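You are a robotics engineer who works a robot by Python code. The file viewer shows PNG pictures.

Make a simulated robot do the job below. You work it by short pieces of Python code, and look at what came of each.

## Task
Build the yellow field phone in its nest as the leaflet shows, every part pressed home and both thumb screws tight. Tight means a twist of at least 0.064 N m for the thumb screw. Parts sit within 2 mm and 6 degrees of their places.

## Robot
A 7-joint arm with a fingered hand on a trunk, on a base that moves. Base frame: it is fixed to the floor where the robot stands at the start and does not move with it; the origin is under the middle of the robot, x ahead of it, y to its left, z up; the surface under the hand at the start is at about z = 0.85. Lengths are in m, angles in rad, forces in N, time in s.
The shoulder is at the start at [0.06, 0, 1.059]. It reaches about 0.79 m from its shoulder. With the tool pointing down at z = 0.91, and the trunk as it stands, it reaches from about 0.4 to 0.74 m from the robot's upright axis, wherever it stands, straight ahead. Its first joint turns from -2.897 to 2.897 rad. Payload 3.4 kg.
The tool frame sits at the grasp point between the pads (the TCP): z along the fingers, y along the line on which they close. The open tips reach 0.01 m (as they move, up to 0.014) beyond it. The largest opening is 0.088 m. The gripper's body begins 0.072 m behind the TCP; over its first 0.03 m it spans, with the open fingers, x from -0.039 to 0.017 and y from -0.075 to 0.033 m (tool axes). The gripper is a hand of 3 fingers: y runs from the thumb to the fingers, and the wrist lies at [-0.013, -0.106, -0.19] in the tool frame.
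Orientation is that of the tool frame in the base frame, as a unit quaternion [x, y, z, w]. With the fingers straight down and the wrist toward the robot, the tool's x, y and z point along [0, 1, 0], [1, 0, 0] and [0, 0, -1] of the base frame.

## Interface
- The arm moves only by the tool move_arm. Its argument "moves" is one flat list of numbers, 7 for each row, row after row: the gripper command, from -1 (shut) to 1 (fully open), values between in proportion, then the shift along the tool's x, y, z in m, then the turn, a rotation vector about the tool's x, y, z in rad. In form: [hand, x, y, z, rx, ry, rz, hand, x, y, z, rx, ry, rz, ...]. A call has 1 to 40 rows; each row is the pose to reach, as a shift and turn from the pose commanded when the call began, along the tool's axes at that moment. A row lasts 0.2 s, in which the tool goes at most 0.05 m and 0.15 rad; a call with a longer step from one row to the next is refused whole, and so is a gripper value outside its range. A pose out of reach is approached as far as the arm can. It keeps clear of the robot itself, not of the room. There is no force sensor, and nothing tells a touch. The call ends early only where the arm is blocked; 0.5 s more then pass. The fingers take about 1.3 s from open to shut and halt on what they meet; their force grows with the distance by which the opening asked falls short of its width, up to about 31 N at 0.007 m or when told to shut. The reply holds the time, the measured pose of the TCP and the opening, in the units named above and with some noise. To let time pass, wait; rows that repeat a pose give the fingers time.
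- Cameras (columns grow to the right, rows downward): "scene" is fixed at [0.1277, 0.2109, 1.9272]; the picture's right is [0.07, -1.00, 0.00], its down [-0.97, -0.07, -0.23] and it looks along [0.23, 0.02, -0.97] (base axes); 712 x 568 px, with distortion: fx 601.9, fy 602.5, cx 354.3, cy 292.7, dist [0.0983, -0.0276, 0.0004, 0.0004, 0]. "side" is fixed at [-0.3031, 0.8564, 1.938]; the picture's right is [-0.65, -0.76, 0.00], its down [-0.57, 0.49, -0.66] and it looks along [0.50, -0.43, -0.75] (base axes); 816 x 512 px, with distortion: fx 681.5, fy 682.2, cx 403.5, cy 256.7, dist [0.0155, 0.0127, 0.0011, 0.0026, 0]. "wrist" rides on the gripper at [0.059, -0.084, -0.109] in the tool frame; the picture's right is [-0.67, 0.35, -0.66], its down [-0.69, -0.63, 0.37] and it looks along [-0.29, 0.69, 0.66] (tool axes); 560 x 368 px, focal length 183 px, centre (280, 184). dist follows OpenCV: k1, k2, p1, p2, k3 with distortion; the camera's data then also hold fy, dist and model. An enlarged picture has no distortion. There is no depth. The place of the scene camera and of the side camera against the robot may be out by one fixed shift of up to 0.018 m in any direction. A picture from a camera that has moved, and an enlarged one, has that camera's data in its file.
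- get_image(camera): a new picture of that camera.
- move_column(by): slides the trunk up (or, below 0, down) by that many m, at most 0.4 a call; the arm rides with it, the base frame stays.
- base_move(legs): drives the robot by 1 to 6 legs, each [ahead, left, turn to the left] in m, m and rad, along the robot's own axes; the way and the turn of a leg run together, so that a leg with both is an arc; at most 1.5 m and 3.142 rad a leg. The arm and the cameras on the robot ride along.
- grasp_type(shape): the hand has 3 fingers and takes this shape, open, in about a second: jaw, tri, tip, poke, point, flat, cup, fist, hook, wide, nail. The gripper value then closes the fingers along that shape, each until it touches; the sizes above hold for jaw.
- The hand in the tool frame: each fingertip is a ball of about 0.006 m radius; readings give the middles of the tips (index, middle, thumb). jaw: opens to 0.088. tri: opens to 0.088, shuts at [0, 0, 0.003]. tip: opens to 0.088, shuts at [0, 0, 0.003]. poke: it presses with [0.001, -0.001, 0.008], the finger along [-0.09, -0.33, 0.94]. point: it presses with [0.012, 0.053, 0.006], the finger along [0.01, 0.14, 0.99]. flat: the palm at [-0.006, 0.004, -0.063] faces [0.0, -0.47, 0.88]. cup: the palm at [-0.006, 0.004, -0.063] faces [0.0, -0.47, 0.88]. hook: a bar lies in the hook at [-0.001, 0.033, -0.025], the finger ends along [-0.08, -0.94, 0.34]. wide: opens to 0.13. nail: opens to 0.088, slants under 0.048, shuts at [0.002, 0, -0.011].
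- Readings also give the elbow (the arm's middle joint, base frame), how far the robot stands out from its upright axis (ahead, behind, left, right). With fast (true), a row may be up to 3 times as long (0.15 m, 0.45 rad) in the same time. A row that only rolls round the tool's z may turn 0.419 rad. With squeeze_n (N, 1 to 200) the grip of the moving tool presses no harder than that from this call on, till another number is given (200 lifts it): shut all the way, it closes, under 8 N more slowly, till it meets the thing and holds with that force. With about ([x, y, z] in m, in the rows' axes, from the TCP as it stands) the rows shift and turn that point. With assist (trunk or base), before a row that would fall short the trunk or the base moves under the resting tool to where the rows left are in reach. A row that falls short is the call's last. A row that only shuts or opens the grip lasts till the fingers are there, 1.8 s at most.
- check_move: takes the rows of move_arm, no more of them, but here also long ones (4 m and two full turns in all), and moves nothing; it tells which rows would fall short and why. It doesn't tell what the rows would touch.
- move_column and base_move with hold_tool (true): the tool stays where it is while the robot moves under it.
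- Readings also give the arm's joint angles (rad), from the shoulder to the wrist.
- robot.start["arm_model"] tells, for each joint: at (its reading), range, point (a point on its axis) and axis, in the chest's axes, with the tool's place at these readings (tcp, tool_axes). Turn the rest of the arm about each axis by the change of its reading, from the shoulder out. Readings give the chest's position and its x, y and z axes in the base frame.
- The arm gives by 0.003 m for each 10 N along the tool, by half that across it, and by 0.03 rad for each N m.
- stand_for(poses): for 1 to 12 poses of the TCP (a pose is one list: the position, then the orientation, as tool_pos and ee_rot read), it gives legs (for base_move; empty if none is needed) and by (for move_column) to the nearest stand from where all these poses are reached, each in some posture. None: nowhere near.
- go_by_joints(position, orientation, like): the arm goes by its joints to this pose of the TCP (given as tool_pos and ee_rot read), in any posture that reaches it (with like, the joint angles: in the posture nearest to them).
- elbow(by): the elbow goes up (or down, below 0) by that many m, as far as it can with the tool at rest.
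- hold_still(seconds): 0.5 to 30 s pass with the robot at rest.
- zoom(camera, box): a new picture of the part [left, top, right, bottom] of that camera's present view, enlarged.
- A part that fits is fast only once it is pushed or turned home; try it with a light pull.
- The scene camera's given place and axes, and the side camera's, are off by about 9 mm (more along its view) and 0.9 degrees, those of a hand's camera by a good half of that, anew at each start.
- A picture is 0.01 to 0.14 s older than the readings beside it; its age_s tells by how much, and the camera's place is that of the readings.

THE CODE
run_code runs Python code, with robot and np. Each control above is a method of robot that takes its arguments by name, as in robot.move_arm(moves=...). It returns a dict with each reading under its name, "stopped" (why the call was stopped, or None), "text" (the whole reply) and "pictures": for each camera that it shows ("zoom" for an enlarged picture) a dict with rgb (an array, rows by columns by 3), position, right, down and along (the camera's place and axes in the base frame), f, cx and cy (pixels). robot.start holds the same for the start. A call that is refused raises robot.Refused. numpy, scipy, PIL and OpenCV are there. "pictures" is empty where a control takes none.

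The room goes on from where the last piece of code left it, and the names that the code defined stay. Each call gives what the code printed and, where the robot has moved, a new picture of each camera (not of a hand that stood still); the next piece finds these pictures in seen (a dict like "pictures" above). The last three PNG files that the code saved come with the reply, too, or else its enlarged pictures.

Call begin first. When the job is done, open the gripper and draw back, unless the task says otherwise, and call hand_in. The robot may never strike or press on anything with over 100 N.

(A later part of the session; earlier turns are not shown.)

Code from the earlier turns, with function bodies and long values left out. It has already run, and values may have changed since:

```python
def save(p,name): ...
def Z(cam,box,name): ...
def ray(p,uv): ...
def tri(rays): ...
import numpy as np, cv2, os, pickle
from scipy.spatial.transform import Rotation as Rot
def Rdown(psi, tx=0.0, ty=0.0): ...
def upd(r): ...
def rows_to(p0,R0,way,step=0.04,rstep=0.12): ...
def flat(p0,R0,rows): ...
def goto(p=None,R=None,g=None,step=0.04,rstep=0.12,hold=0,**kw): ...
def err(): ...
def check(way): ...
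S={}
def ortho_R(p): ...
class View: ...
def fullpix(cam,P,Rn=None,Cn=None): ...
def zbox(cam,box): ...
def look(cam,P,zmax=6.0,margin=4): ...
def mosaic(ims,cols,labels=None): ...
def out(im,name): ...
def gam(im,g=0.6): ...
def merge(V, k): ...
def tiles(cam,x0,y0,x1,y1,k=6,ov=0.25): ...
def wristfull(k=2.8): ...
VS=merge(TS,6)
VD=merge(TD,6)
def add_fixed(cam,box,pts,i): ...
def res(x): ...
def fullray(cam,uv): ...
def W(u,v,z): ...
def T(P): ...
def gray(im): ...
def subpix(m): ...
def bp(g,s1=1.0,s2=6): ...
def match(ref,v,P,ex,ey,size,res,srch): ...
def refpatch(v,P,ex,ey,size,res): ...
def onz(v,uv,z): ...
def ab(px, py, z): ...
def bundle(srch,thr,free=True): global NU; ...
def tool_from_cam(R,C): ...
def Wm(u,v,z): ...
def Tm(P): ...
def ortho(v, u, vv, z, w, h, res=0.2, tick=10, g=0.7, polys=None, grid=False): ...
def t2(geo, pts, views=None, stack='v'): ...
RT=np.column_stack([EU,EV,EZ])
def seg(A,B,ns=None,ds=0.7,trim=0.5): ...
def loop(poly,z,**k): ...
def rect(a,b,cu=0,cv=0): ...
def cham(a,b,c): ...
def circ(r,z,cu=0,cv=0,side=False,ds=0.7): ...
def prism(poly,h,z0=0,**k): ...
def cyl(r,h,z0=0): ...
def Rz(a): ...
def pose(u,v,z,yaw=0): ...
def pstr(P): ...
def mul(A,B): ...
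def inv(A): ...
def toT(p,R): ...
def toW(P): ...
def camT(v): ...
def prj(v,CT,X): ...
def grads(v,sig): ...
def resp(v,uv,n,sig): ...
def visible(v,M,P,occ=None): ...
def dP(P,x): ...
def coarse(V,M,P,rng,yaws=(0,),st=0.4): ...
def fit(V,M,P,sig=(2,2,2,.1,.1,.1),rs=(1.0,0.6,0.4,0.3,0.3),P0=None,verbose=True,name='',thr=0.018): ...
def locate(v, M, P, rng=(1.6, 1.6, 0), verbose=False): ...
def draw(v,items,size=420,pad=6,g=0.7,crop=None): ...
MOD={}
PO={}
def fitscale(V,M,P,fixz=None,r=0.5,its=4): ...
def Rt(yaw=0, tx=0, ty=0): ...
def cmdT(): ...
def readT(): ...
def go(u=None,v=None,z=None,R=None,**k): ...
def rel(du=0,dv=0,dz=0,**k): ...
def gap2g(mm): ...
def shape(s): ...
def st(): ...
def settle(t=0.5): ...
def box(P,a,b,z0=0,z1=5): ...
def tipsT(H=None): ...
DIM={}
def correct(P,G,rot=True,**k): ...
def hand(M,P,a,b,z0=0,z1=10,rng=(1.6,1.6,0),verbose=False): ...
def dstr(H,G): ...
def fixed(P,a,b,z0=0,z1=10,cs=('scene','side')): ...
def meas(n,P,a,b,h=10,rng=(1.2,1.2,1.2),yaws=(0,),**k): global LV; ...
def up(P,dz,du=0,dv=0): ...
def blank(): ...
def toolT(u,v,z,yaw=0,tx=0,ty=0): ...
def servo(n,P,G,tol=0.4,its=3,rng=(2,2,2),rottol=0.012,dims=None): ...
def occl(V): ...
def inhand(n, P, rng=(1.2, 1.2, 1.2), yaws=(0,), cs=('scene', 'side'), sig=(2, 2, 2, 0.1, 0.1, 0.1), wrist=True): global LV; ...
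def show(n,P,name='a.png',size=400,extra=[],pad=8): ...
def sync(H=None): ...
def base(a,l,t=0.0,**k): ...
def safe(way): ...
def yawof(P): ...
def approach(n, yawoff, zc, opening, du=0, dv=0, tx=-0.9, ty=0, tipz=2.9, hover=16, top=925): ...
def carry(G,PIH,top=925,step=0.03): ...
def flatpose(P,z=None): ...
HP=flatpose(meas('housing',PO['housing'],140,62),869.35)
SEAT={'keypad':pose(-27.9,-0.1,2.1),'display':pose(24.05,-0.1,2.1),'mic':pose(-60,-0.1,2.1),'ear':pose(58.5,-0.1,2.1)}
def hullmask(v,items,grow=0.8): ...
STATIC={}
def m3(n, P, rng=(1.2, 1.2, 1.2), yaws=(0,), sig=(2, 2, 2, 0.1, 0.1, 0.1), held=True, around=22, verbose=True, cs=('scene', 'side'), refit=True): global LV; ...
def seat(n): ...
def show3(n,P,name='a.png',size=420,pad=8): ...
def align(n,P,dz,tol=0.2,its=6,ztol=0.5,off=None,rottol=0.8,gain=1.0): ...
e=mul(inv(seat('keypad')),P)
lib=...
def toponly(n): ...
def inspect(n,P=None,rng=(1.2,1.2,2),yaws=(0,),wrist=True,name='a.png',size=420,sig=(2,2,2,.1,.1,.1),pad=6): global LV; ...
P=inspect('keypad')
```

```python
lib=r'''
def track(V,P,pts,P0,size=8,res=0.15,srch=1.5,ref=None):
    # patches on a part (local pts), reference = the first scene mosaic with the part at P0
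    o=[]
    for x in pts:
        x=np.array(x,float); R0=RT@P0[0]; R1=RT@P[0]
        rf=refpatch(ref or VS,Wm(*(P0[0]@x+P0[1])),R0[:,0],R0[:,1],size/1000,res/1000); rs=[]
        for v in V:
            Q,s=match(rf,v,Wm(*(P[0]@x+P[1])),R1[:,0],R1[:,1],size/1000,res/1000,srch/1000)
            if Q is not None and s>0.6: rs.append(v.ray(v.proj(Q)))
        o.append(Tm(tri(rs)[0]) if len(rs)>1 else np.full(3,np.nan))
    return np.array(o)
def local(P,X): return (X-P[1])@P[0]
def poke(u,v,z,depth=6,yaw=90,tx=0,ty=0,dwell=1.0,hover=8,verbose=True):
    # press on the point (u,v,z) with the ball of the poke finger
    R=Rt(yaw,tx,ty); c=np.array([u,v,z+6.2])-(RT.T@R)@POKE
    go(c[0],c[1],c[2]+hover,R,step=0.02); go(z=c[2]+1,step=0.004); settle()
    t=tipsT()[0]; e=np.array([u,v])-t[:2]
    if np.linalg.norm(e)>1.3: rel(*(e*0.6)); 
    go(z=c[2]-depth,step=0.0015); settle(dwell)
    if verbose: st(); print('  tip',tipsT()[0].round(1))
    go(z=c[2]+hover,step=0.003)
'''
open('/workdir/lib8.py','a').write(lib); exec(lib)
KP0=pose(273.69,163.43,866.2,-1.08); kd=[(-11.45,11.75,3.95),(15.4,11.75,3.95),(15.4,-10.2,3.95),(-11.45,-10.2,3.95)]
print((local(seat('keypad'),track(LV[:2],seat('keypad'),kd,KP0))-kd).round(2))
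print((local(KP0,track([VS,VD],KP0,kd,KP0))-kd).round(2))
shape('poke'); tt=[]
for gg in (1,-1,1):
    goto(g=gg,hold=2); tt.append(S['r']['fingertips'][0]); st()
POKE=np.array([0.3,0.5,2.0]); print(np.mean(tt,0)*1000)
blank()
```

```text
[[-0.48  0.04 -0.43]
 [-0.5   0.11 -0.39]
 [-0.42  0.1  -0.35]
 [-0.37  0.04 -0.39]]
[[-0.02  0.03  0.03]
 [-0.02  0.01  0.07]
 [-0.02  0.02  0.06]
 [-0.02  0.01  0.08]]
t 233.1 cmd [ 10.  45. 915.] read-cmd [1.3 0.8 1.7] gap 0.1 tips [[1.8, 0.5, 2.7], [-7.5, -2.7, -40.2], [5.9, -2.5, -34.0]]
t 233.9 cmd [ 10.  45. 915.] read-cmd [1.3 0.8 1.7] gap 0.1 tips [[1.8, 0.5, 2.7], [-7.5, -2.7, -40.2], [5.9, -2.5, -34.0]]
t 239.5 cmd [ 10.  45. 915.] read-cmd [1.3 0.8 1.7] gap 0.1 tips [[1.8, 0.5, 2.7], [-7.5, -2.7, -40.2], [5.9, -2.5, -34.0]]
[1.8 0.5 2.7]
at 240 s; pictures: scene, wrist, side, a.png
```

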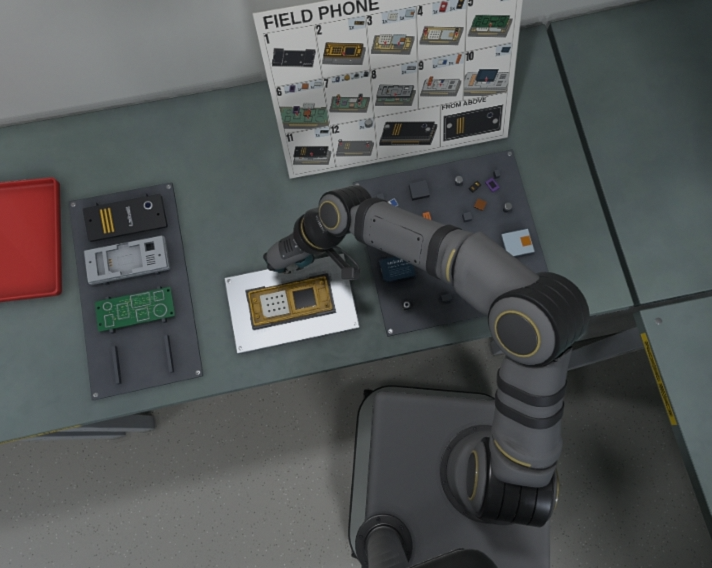

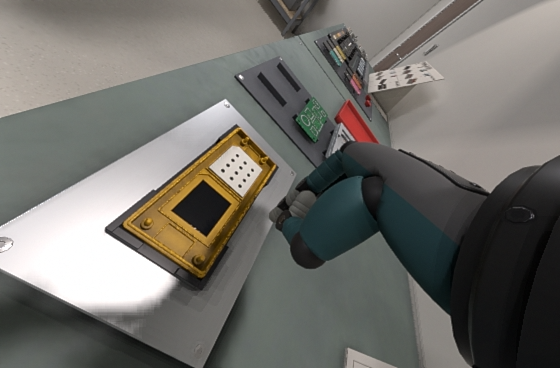

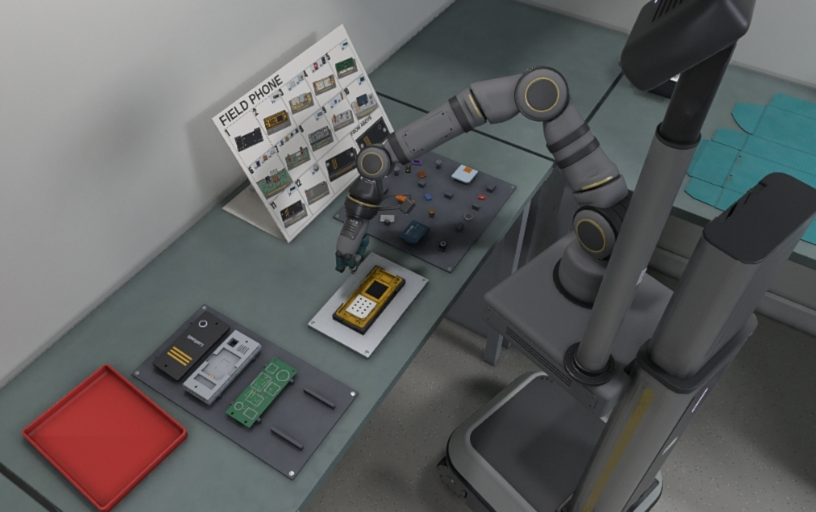

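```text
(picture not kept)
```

```python
POKE=np.array([1.0,0.3,2.2])
s=seat('keypad')[1]; poke(s[0],s[1],s[2]+3.1,depth=6)
go(10,45,915,step=0.02); settle()
P=inspect('keypad',name=None); print((local(seat('keypad'),track(LV[:2],seat('keypad'),kd,KP0))-kd).round(2), pstr(STATIC['P']))
blank()
```

```text
t 244.5 cmd [-28.58   1.28 877.16] read-cmd [-1.6  0.9  6. ] gap 0.1 tips [[1.4, -1.1, 2.3], [-7.5, -2.7, -40.2], [5.4, -3.1, -34.5]]
  tip [-29.1   0.8 880.9]
keypad off seat (-0.57 -0.02 -0.89 | -0.43 -0.94 yaw -0.05) abs (-29.45 0.26 870.79 | -0.39 -0.95 yaw -0.06) ['scene 130/237 0.13', 'side 193/237 0.07', 'wrist 158/237 0.10'] sd [0.03 0.02 0.04]
[[-0.47 -0.02 -0.44]
 [-0.48  0.06 -0.41]
 [-0.41  0.05 -0.39]
 [-0.36 -0.01 -0.42]] (-0.99 0.38 869.58 | 0.05 -0.00 yaw -0.01)
at 248 s; pictures: scene, wrist, side, a.png
```

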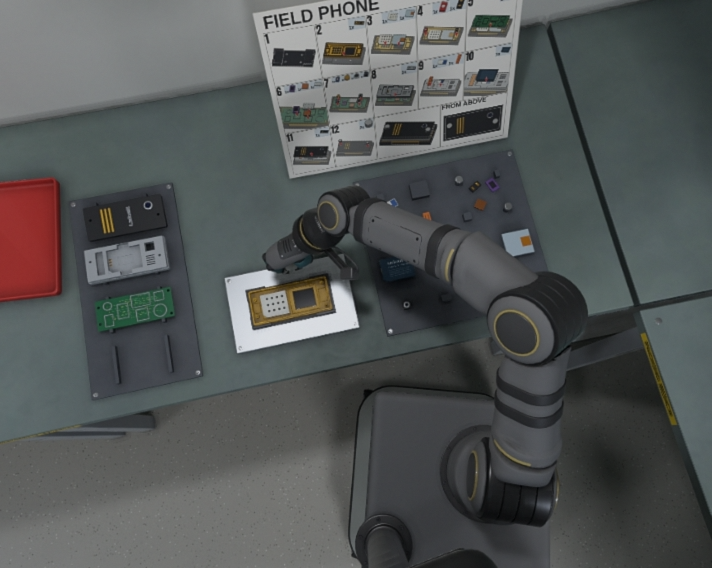

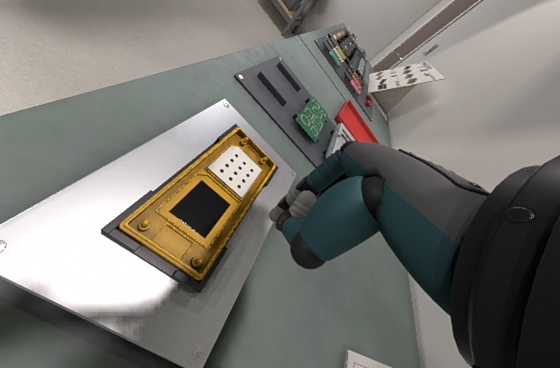

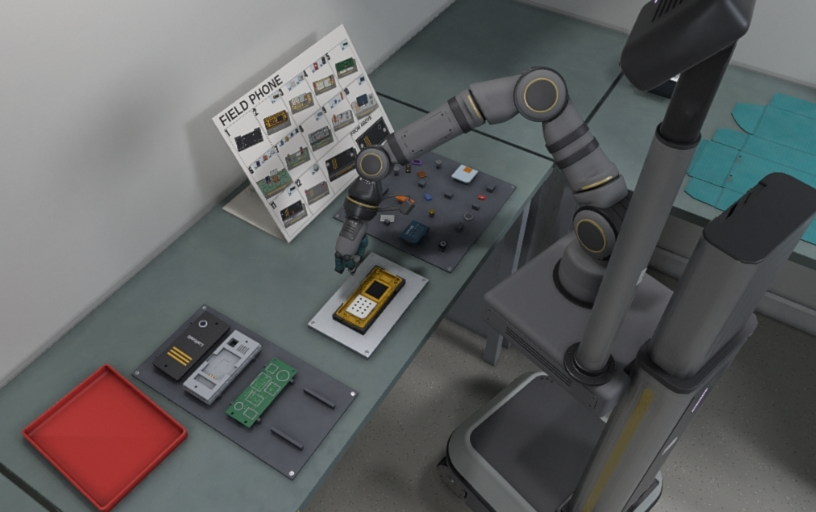

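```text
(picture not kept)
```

```python
s=seat('keypad')[1]; R=Rt(90); c=np.array([s[0],s[1],s[2]+3.1+6.2])-(RT.T@R)@POKE
go(c[0],c[1],c[2]+8,R,step=0.02); go(z=c[2]-1.2,step=0.003); settle(); st()
rel(du=4.5,step=0.001); settle(); st(); rel(dz=10,step=0.003)
go(10,45,915,step=0.02); settle()
P=inspect('keypad',name=None); print((local(seat('keypad'),track(LV[:2],seat('keypad'),kd,KP0))-kd).round(2), pstr(STATIC['P']))
blank()
```

```text
t 250.6 cmd [-28.59   1.28 881.98] read-cmd [-0.5 -0.3  2.7] gap 0.1 tips [[1.5, 0.1, 1.8], [-7.5, -2.7, -40.2], [5.4, -3.1, -34.5]]
t 252.7 cmd [-24.09   1.28 881.98] read-cmd [-1.4  0.4  1.9] gap 0.1 tips [[2.6, 0.3, 3.5], [-7.5, -2.7, -40.2], [5.4, -3.1, -34.5]]
keypad off seat (0.50 0.05 -0.09 | -0.32 -0.70 yaw 0.01) abs (-27.77 0.47 871.63 | -0.27 -0.71 yaw -0.03) ['scene 142/237 0.11', 'side 215/237 0.06', 'wrist 168/237 0.05'] sd [0.03 0.03 0.04]
[[ 0.2   0.33 -0.48]
 [ 0.19  0.42 -0.46]
 [ 0.26  0.39 -0.43]
 [ 0.3   0.32 -0.43]] (-0.38 0.50 869.62 | 0.05 -0.01 yaw -0.05)
at 256 s; pictures: scene, wrist, side, a.png
```

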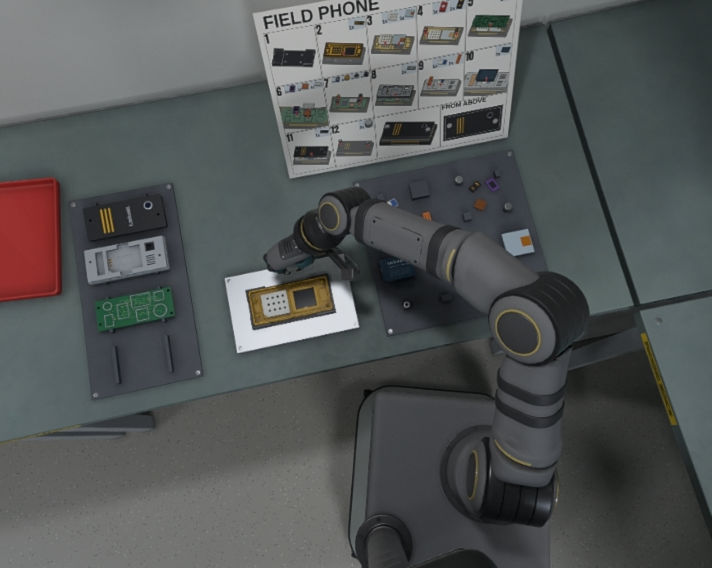

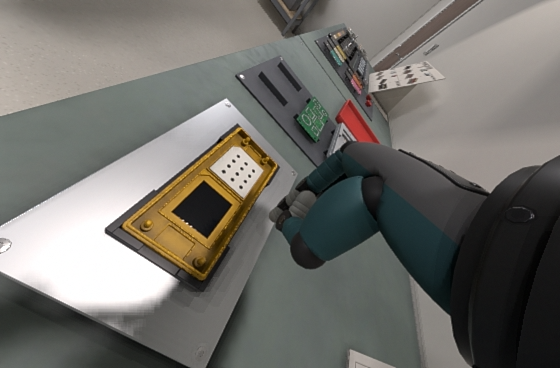

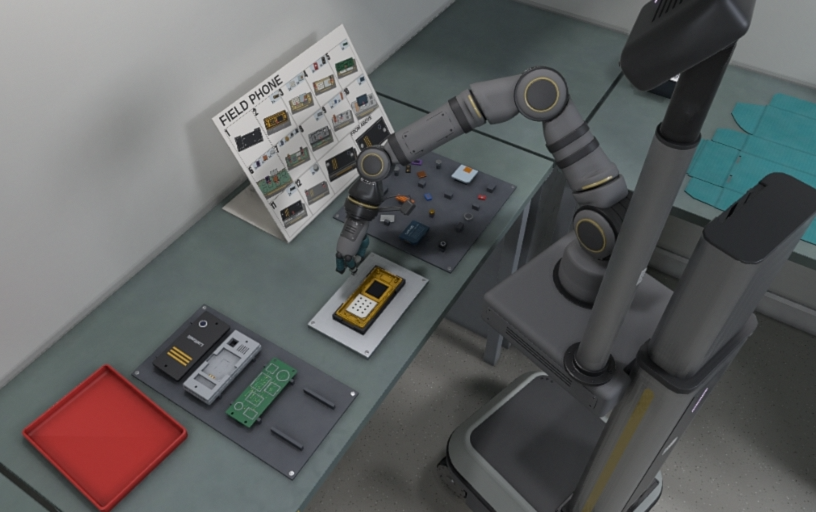

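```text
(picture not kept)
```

```python
lib=r'''
def hand(M,P,a,b,z0=0,z1=10,rng=(1.6,1.6,0),verbose=False,k=0.7):
    v=occl([look('wrist',box(P,a,b,z0,z1))])[0]; C0=v.pose()[1]; locate(v,M,P,rng,verbose); R,C=v.fix
    d=Wm(*P[1])-C; d/=np.linalg.norm(d); v.fix=(R,C-d*(d@(C-C0))*k); v.H=toT(*tool_from_cam(*v.fix)); return v
def setstatic():
    STATIC['P']=flatpose(STATIC['P'],STATIC['z'])
def grab(n,sq=5,lift=4):
    goto(g=-1,hold=1,squeeze_n=sq); settle(); st()
    rel(dz=lift,step=0.002); settle(); st()
    P=inhand(n,up(PO[n],lift-1),rng=(2.4,2.4,2.8),yaws=(-3,0,3)); show(n,P,size=330); return P
'''
open('/workdir/lib8.py','a').write(lib); exec(lib)
src=open('/workdir/lib8.py').read().replace("STATIC['P']=fit(F,STATIC['M'],STATIC['P'],","STATIC['P']=fit(F,STATIC['M'],flatpose(STATIC['P'],STATIC['z']),")
open('/workdir/lib8.py','w').write(src); _s=dict(STATIC); exec(src); STATIC.update(_s); STATIC['z']=869.5
for n,u in dict(keypad=-28.0,display=24.0,mic=-60.05,ear=58.45).items(): SEAT[n]=pose(u,-0.05,1.8)
STATIC['hide']=[(MOD['keypad'],seat('keypad'))]
go(200,20,940); shape('tip')
v=approach('display',90,5.4,56)
P=grab('display')
```

```text
servo 0 d=[-0.6   0.79 -0.2 ] rot(mrad)=[-3.3  1.1  0.7]
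servo 1 d=[ 0.01 -0.3   0.2 ] rot(mrad)=[-3.3  0.8  0. ]
t 265.1 cmd [420.92  20.63 873.99] read-cmd [-1.3 -0.2  0.4] gap 55.6 tips [[0.0, 33.9, 3.3], [-9.0, -3.0, -38.9], [-0.1, -35.6, 2.4]]
t 267.0 cmd [420.92  20.63 873.99] read-cmd [-1.3 -0.2  0.5] gap 43.5 tips [[0.9, 26.7, 2.9], [-7.8, -2.2, -47.9], [0.1, -28.9, 3.2]]
t 268.3 cmd [420.92  20.63 877.99] read-cmd [-0.5  0.2  0.4] gap 43.1 tips [[0.9, 26.7, 2.9], [-7.8, -2.2, -47.9], [0.1, -28.9, 3.2]]
display (420.11 20.15 870.61 | -1.00 3.13 yaw -0.18) ['scene 150/403 0.10', 'side 184/437 0.11'] sd [0.06 0.04 0.1 ]
  wrist (419.36 20.20 869.92 | 0.43 1.16 yaw -0.83) ['wrist 238/409 0.09'] sd [0.19 0.12 0.24]
at 268 s; pictures: scene, wrist, side, a.png
```

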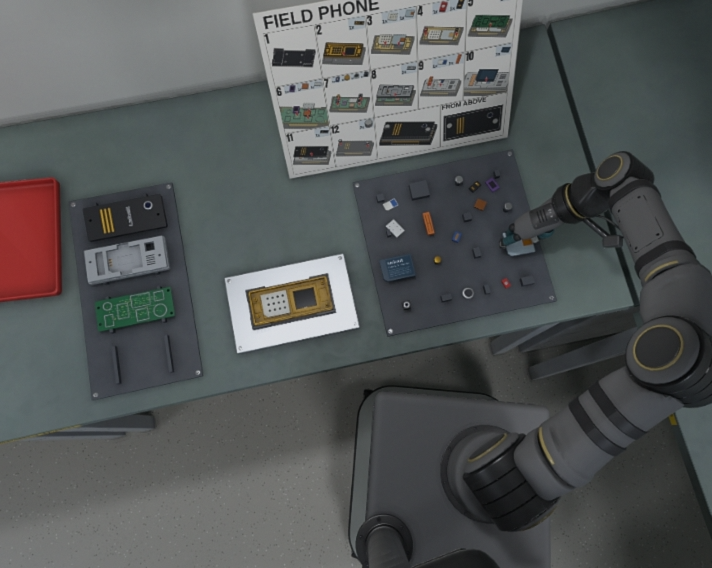

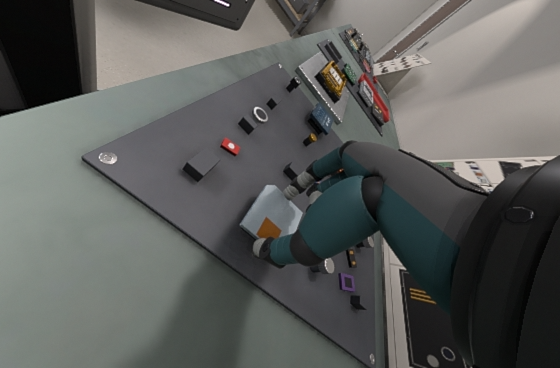

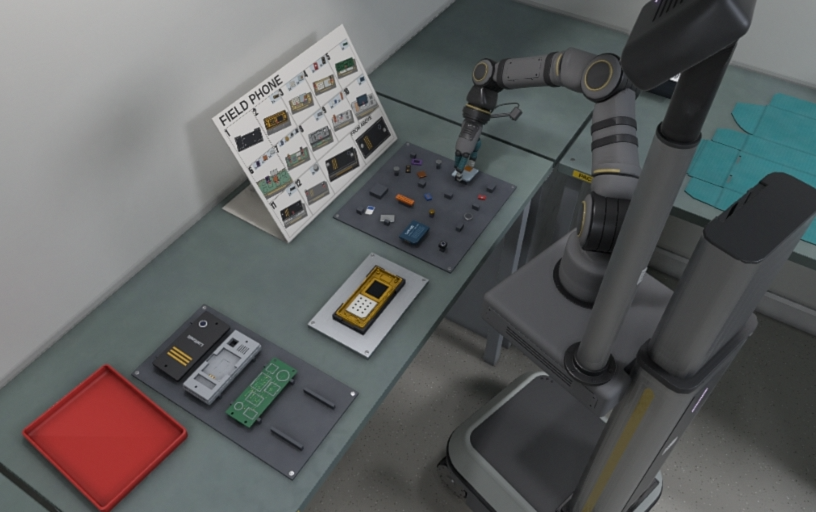

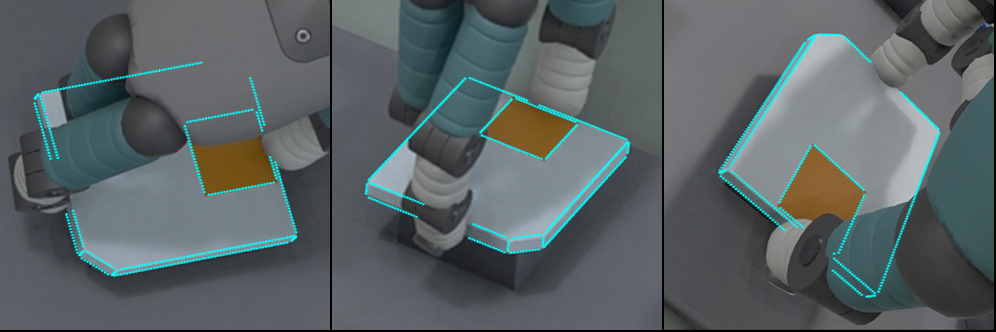

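```python
P=(Rot.from_euler('xyz',[-0.3,1.5,-0.4],degrees=True).as_matrix(),P[1])
PIH=mul(inv(cmdT()),P); G=seat('display'); carry(up(G,13),PIH)
# the keypad hides part of the housing floor: use its top edges instead
def xf(M,P):
    M=M.copy(); M[:,:3]=M[:,:3]@P[0].T+P[1]
    for k in (3,6,9): M[:,k:k+3]=M[:,k:k+3]@P[0].T
    return M
P=m3('display',up(G,13),rng=(2,2,2),yaws=(-1,0,1))
P=align('display',P,8.5,tol=0.4,its=3); st()
show3('display',P)
```

```text
display off seat (2.83 -3.29 12.81 | -1.04 -1.29 yaw -0.23) abs (26.41 -2.73 884.18 | -1.01 -1.30 yaw -0.25) ['scene 104/370 0.11', 'side 65/456 0.18', 'wrist 72/458 0.16'] sd [0.05 0.05 0.09]
display off seat (0.18 1.37 6.71 | -2.91 -2.57 yaw -0.20) abs (23.72 1.95 878.01 | -2.95 -2.55 yaw -0.24) ['scene 42/371 0.28', 'side 61/455 0.18', 'wrist 117/456 0.14'] sd [0.06 0.05 0.08]
display off seat (1.82 -1.40 7.11 | -3.95 -0.02 yaw -0.38) abs (25.37 -0.84 878.40 | -3.93 -0.07 yaw -0.45) ['scene 76/390 0.13', 'side 76/459 0.14', 'wrist 81/461 0.20'] sd [0.07 0.06 0.08]
display off seat (2.86 -1.95 6.66 | -2.45 -1.91 yaw -0.52) abs (26.37 -1.45 877.97 | -2.43 -1.92 yaw -0.58) ['scene 82/387 0.13', 'side 69/468 0.15', 'wrist 91/458 0.18'] sd [0.05 0.05 0.07]
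t 279.8 cmd [ 19.67   3.29 890.98] read-cmd [-0.6 -0.2  0.4] gap 0.2 tips [[0.9, 2.6, 2.7], [-8.0, -1.9, -48.1], [-1.4, -5.2, 2.9]]
at 280 s; pictures: scene, wrist, side, a.png
```

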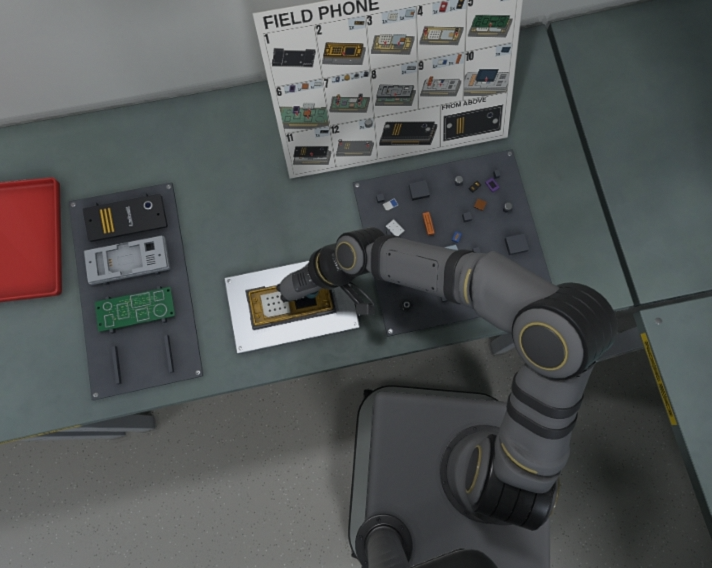

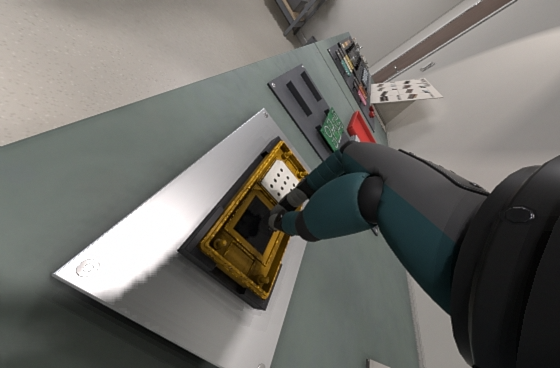

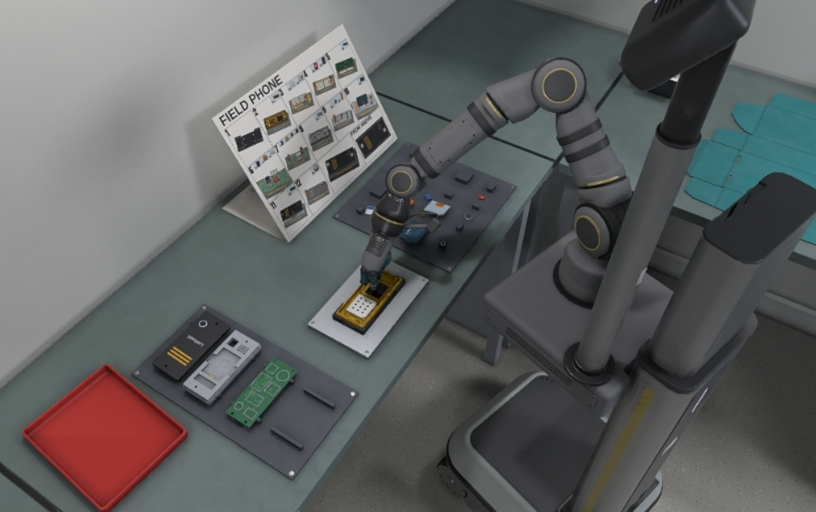

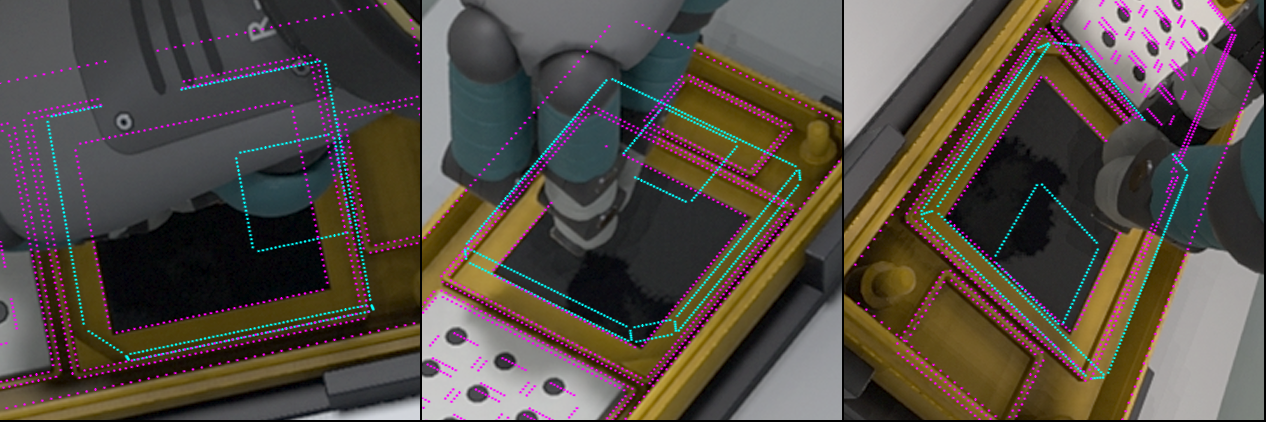

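```python
goto(g=0.0,hold=1); rel(dz=40,step=0.015); go(-40,60,960,Rt(20)); settle()
pts=[Wm(u,v,860) for u in (170,370) for v in (-75,100)]
a=look('scene',pts); b=look('side',pts)
out(gam(a.rgb,0.7),'a.png'); out(gam(b.rgb,0.7),'b.png')
```

```text
at 286 s; pictures: scene, wrist, side, a.png, b.png
```

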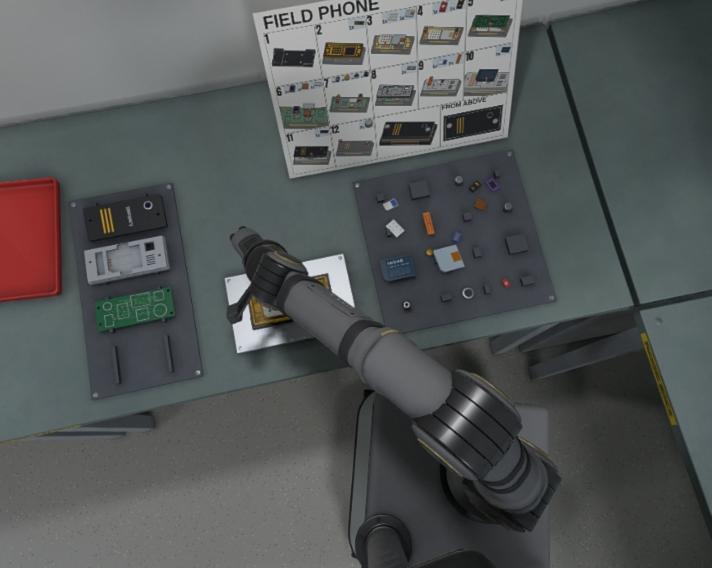

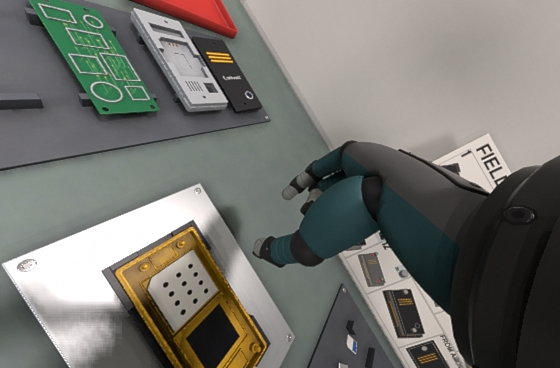

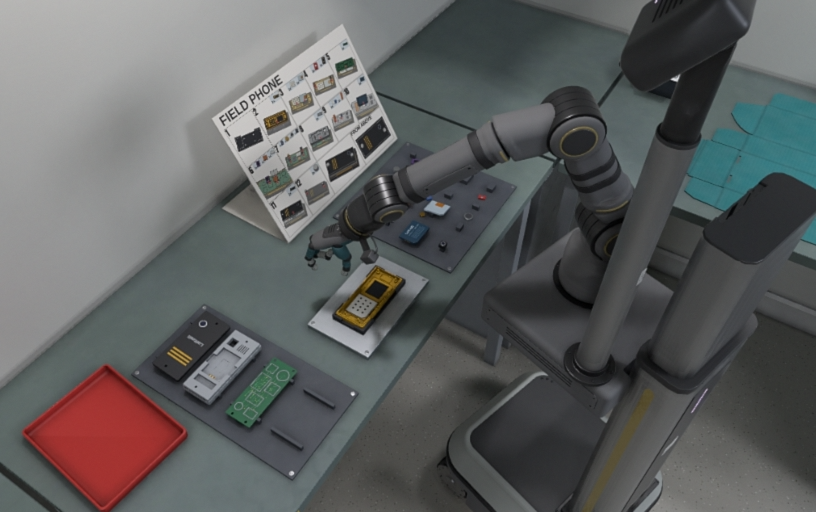

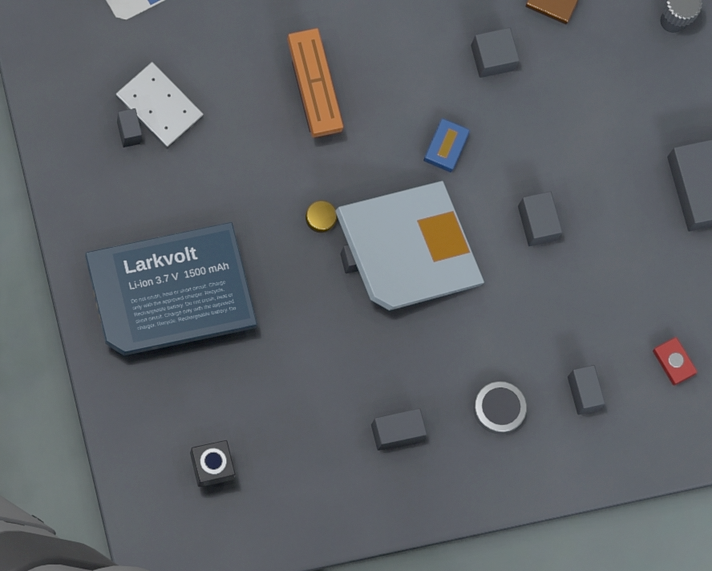

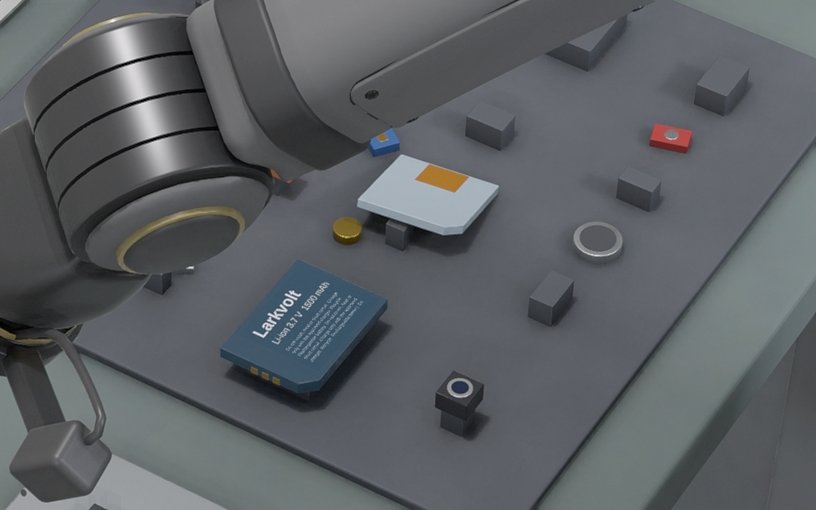

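```python
def tv(vs,pts): 
    X,e=tri([v.ray(p) for v,p in zip(vs,pts)]); return Tm(X)
cs=[tv((a,b),p) for p in [((337,208),(358,200)),((443,181),(402,156)),((484,282),(499,186)),((388,306),(441,229))]]
print(np.round(cs,1), tv((a,b),((321,215),(347,227))))
def kabsch(A,B):
    A,B=np.array(A,float),np.array(B,float); R=Rot.align_vectors(B-B.mean(0),A-A.mean(0))[0].as_matrix(); return R,B.mean(0)-R@A.mean(0)
P=kabsch([(-24,22,4.4),(24,22,4.4),(24,-22,4.4),(-18,-22,4.4)],cs); print(pstr(P))
go(0,0,960,Rt(40)); settle()
P=inhand('display',P,rng=(0.8,0.8,0.8),wrist=False); PO['display']=P; V1=LV
m=tv((a,b),((321,215),(347,227))); Pm=inhand('motor',pose(m[0],m[1],854.2),wrist=False,sig=(2,2,.3,.01,.01,.01)); PO['motor']=Pm
out(mosaic([draw(v,[(MOD['display'],P),(MOD['motor'],Pm)],size=450,pad=22) for v in V1],2),'a.png')
```

```text
[[268.   38.  872.3]
 [314.3  44.2 856.4]
 [319.5   0.9 857.5]
 [278.1   0.8 866. ]] [263.69    40.0899 859.437 ]
(292.34 20.88 859.22 | 2.17 15.66 yaw 5.89)
display (292.53 19.57 861.09 | -0.01 17.60 yaw 7.44) ['scene 284/478 0.07', 'side 149/478 0.17'] sd [0.04 0.03 0.08]
motor (263.87 40.23 854.23 | 0.26 -0.14 yaw -0.00) ['scene 53/71 0.07', 'side 13/75 0.24'] sd [0.09 0.09 0.21]
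at 287 s; pictures: scene, wrist, side, a.png
```

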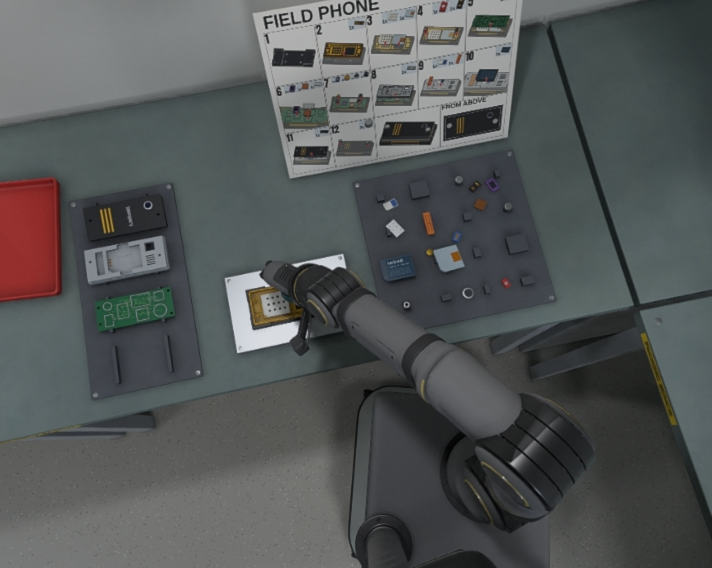

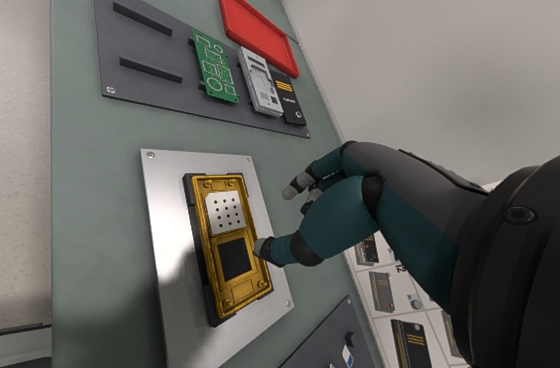

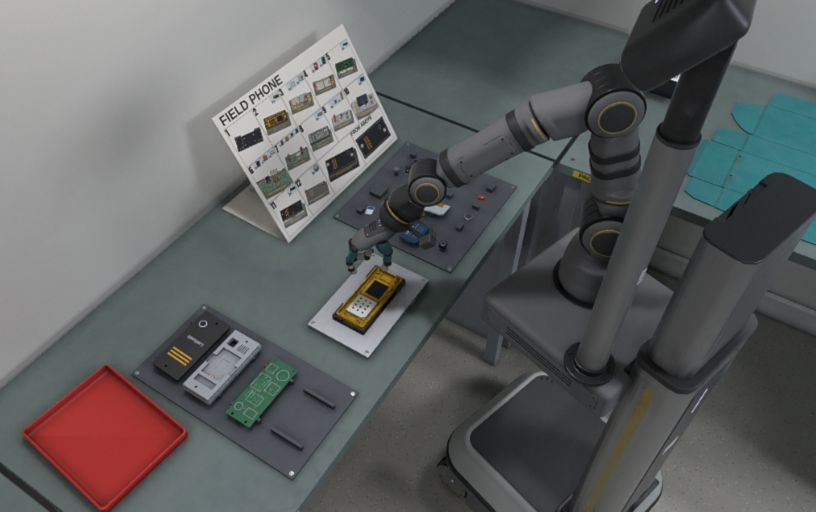

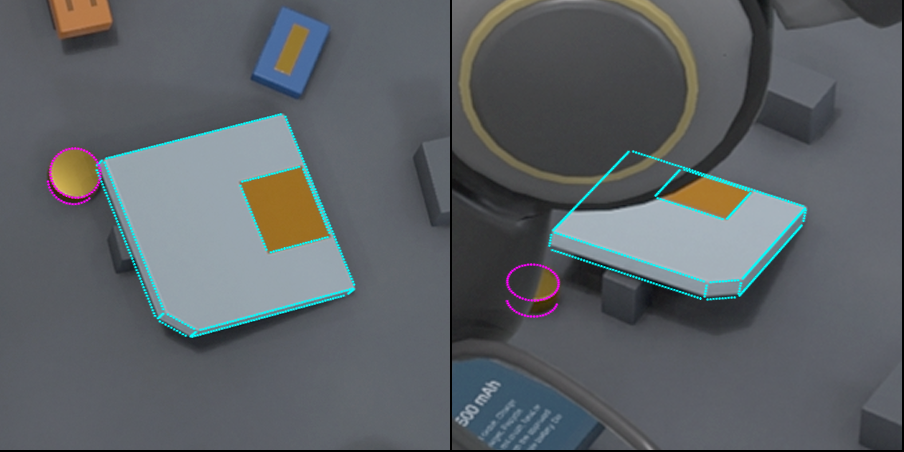

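```python
lib=r'''
def approachP(n,Rloc,cloc,opening,tipz=2.9,hover=16,top=925,dirz=None,tol=0.4):
    # Rloc: tool axes in the part frame; cloc: the point between the ball centres in the part frame
    P=PO[n]; Rr=P[0]@Rloc; c=P[0]@np.array(cloc,float)+P[1]-Rr@np.array([0,0,tipz]); R=RT@Rr
    safe([(Wm(c[0],c[1],top),R),(Wm(*c),R)])
    go(c[0],c[1],top,R,g=gap2g(opening)); go(z=c[2]+hover,step=0.015); settle()
    servo(n,P,(Rr,c+[0,0,hover]),tol=0.8,its=2)
    rel(dz=-hover+1.0,step=0.005); settle()
    v=servo(n,P,(Rr,c),tol=tol); st(); return v
def Rl(yaw=0,tx=0,ty=0): return toolT(0,0,0,yaw,tx,ty)[0]
def held(w):
    g=S['r']['finger_gap']*1000
    if g<w-9 or g<1.0: raise RuntimeError('lost the part, gap %.1f'%g)
'''
open('/workdir/lib8.py','a').write(lib); exec(lib)
shape('tri'); go(200,20,950,Rt(10))
v=approachP('display',Rl(0,-0.9),(-2,0,2.0),53)
P=grab('display',sq=8,lift=6)
```

```text
servo 1 d=[-0.36  0.36  0.25] rot(mrad)=[-2.9 -1.  -1.5]
servo 3 d=[ 0.29 -0.7   1.2 ] rot(mrad)=[ 5.9 -2.  -4.3]
t 298.7 cmd [290.55  19.61 863.67] read-cmd [ 1.5 -0.4  3.5] gap 53.5 tips [[6.6, 32.1, 3.3], [-6.8, 32.4, 2.7], [0.2, -32.4, 3.2]]
t 300.1 cmd [290.55  19.61 863.67] read-cmd [0.2 1.4 2.9] gap 43.8 tips [[7.3, 26.9, 2.9], [-7.4, 25.9, 3.1], [0.2, -30.1, 3.0]]
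t 301.9 cmd [290.55  19.61 869.67] read-cmd [0.3 0.  0.5] gap 38.5 tips [[6.9, 24.1, 2.4], [-6.7, 23.4, 2.3], [0.1, -27.6, 3.4]]
display (292.22 18.01 865.12 | -3.77 17.30 yaw 6.19) ['scene 179/444 0.09', 'side 194/430 0.11'] sd [0.05 0.04 0.08]
  wrist (291.69 18.17 863.37 | -2.85 17.07 yaw 6.06) ['wrist 140/429 0.13'] sd [0.05 0.23 0.3 ]
at 302 s; pictures: scene, wrist, side, a.png
```

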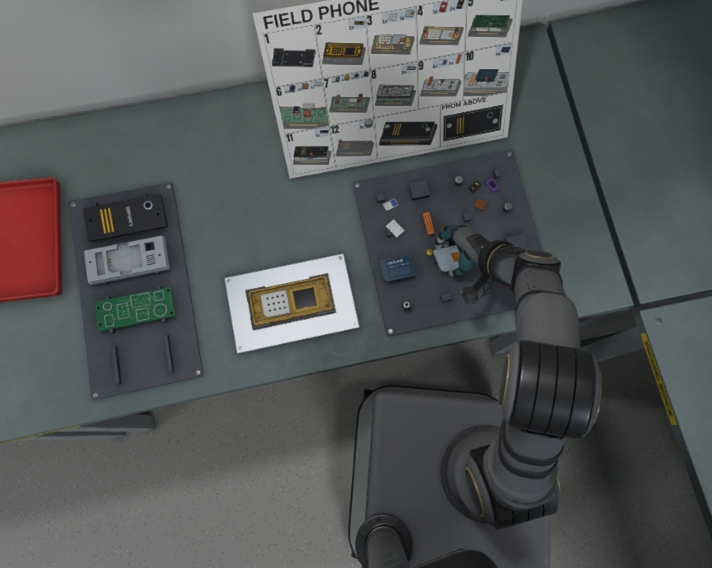

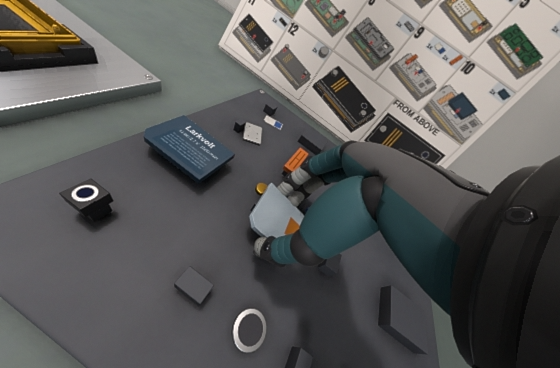

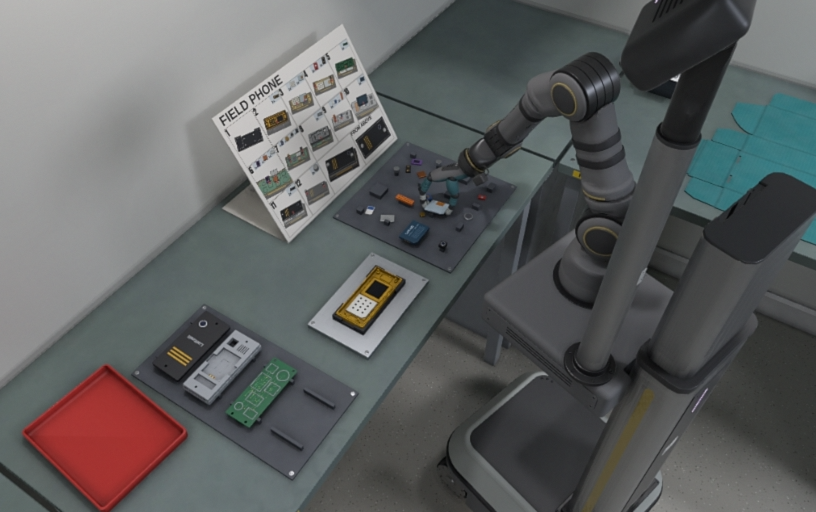

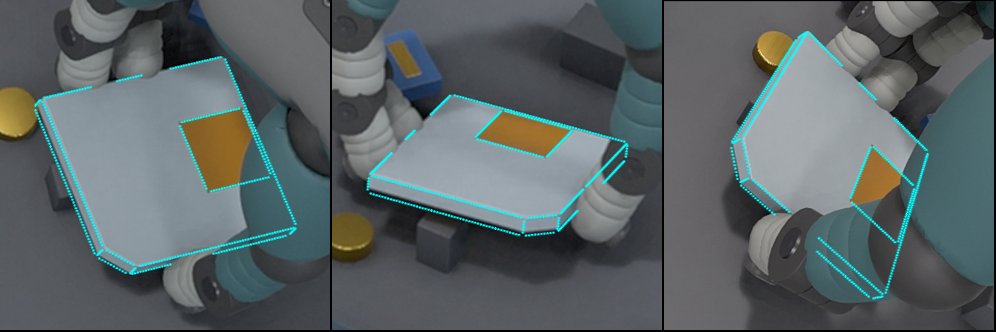

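```python
print([local(P,t).round(1) for t in tipsT()])
settle(4.0); P2=inhand('display',P); print([local(P2,t).round(1) for t in tipsT()]); st()
show('display',P2,size=330)
```

```text
[array([-10.1,  25.5,   4. ]), array([ 3.6, 25.1,  4. ]), array([ -2.2, -25.8,  -0.8])]
display (292.24 18.03 864.98 | -3.67 17.29 yaw 6.22) ['scene 185/444 0.09', 'side 207/430 0.11'] sd [0.05 0.04 0.08]
  wrist (291.71 18.25 863.15 | -2.75 17.06 yaw 6.10) ['wrist 146/428 0.12'] sd [0.05 0.23 0.3 ]
[array([-10.1,  25.5,   4. ]), array([ 3.5, 25.1,  4. ]), array([ -2.3, -25.8,  -0.7])]
t 305.9 cmd [290.55  19.61 869.67] read-cmd [0.3 0.  0.4] gap 38.5 tips [[6.9, 24.1, 2.4], [-6.7, 23.4, 2.3], [0.1, -27.6, 3.4]]
at 306 s; pictures: scene, wrist, side, a.png
```

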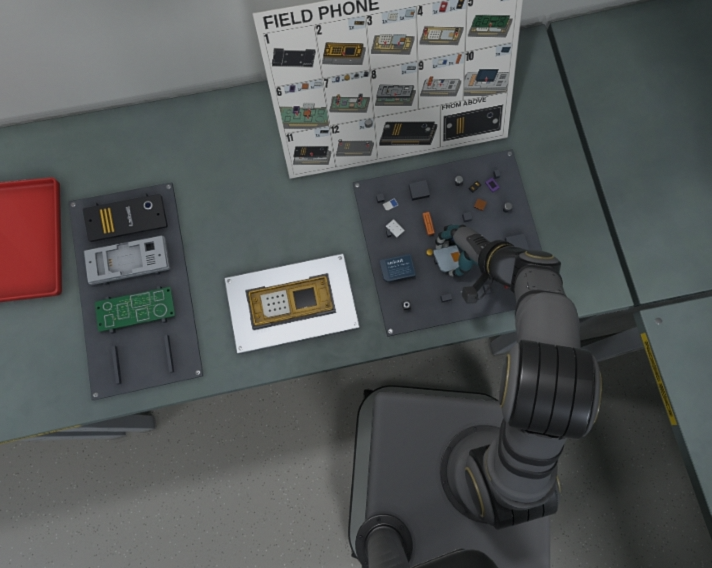

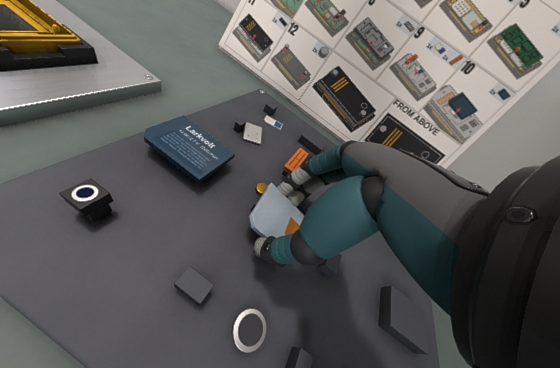

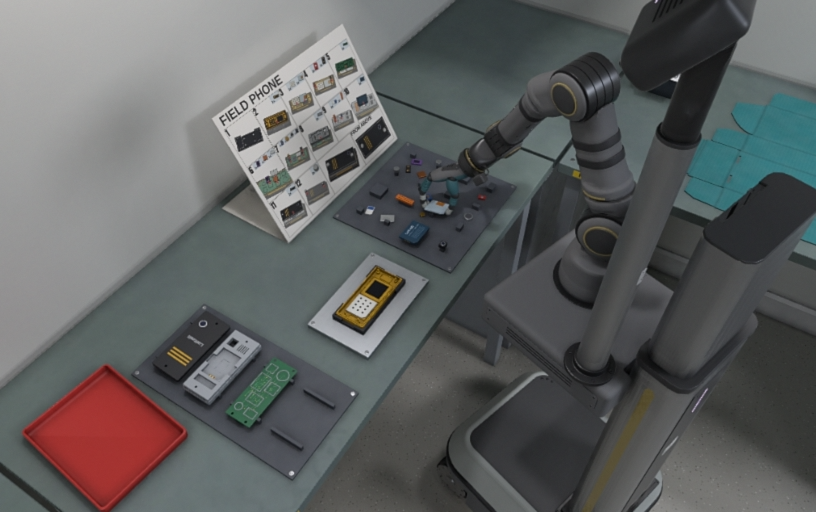

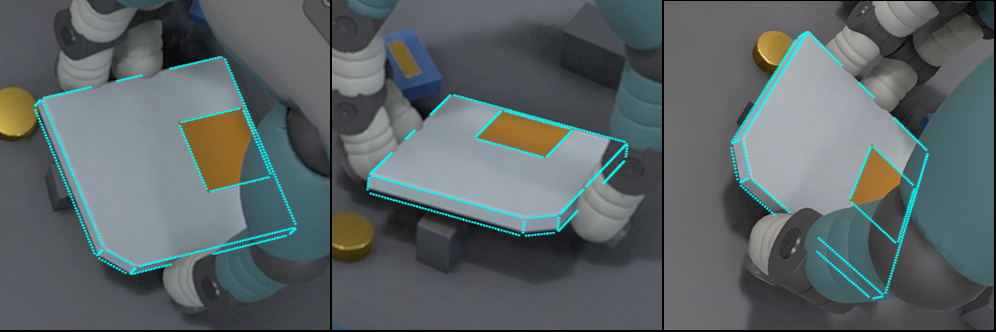

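```python
P=P2; PIH=mul(inv(cmdT()),P)
G=pose(420,20.6,866.2,0)
carry(up(G,3),PIH,top=893,step=0.02); st(); held(44)
P=inhand('display',up(G,3),rng=(2,2,2),wrist=False)
correct(P,up(G,0.0)); st()
goto(g=gap2g(54),hold=3); settle(); rel(dz=40,step=0.01)
go(400,-10,930,Rt(45)); shape('tip')
P=inhand('display',G,rng=(2,2,0),yaws=(-2,0,2),sig=(2,2,.2,.005,.005,.1)); show('display',P,size=330)
```

```text
t 311.1 cmd [417.17  22.09 873.34] read-cmd [-2.9 -0.7  0.1] gap 38.2 tips [[6.9, 24.1, 2.4], [-6.7, 23.4, 2.3], [1.1, -28.3, 3.4]]
display (418.14 20.36 868.79 | -0.19 0.77 yaw -0.45) ['scene 95/443 0.17', 'side 202/441 0.12'] sd [0.07 0.05 0.09]
t 312.2 cmd [418.95  22.3  870.74] read-cmd [-0.9 -0.2  0.9] gap 38.4 tips [[6.9, 24.1, 2.4], [-6.7, 23.4, 2.3], [-0.1, -27.7, 2.7]]
display (420.64 21.64 866.17 | -0.37 0.12 yaw 0.69) ['scene 66/433 0.21', 'side 267/478 0.11'] sd [0.07 0.05 0.09]
  wrist (419.54 22.92 864.80 | 1.00 -0.19 yaw 0.74) ['wrist 143/400 0.04'] sd [0.08 0.44 0.56]
at 319 s; pictures: scene, wrist, side, a.png
```

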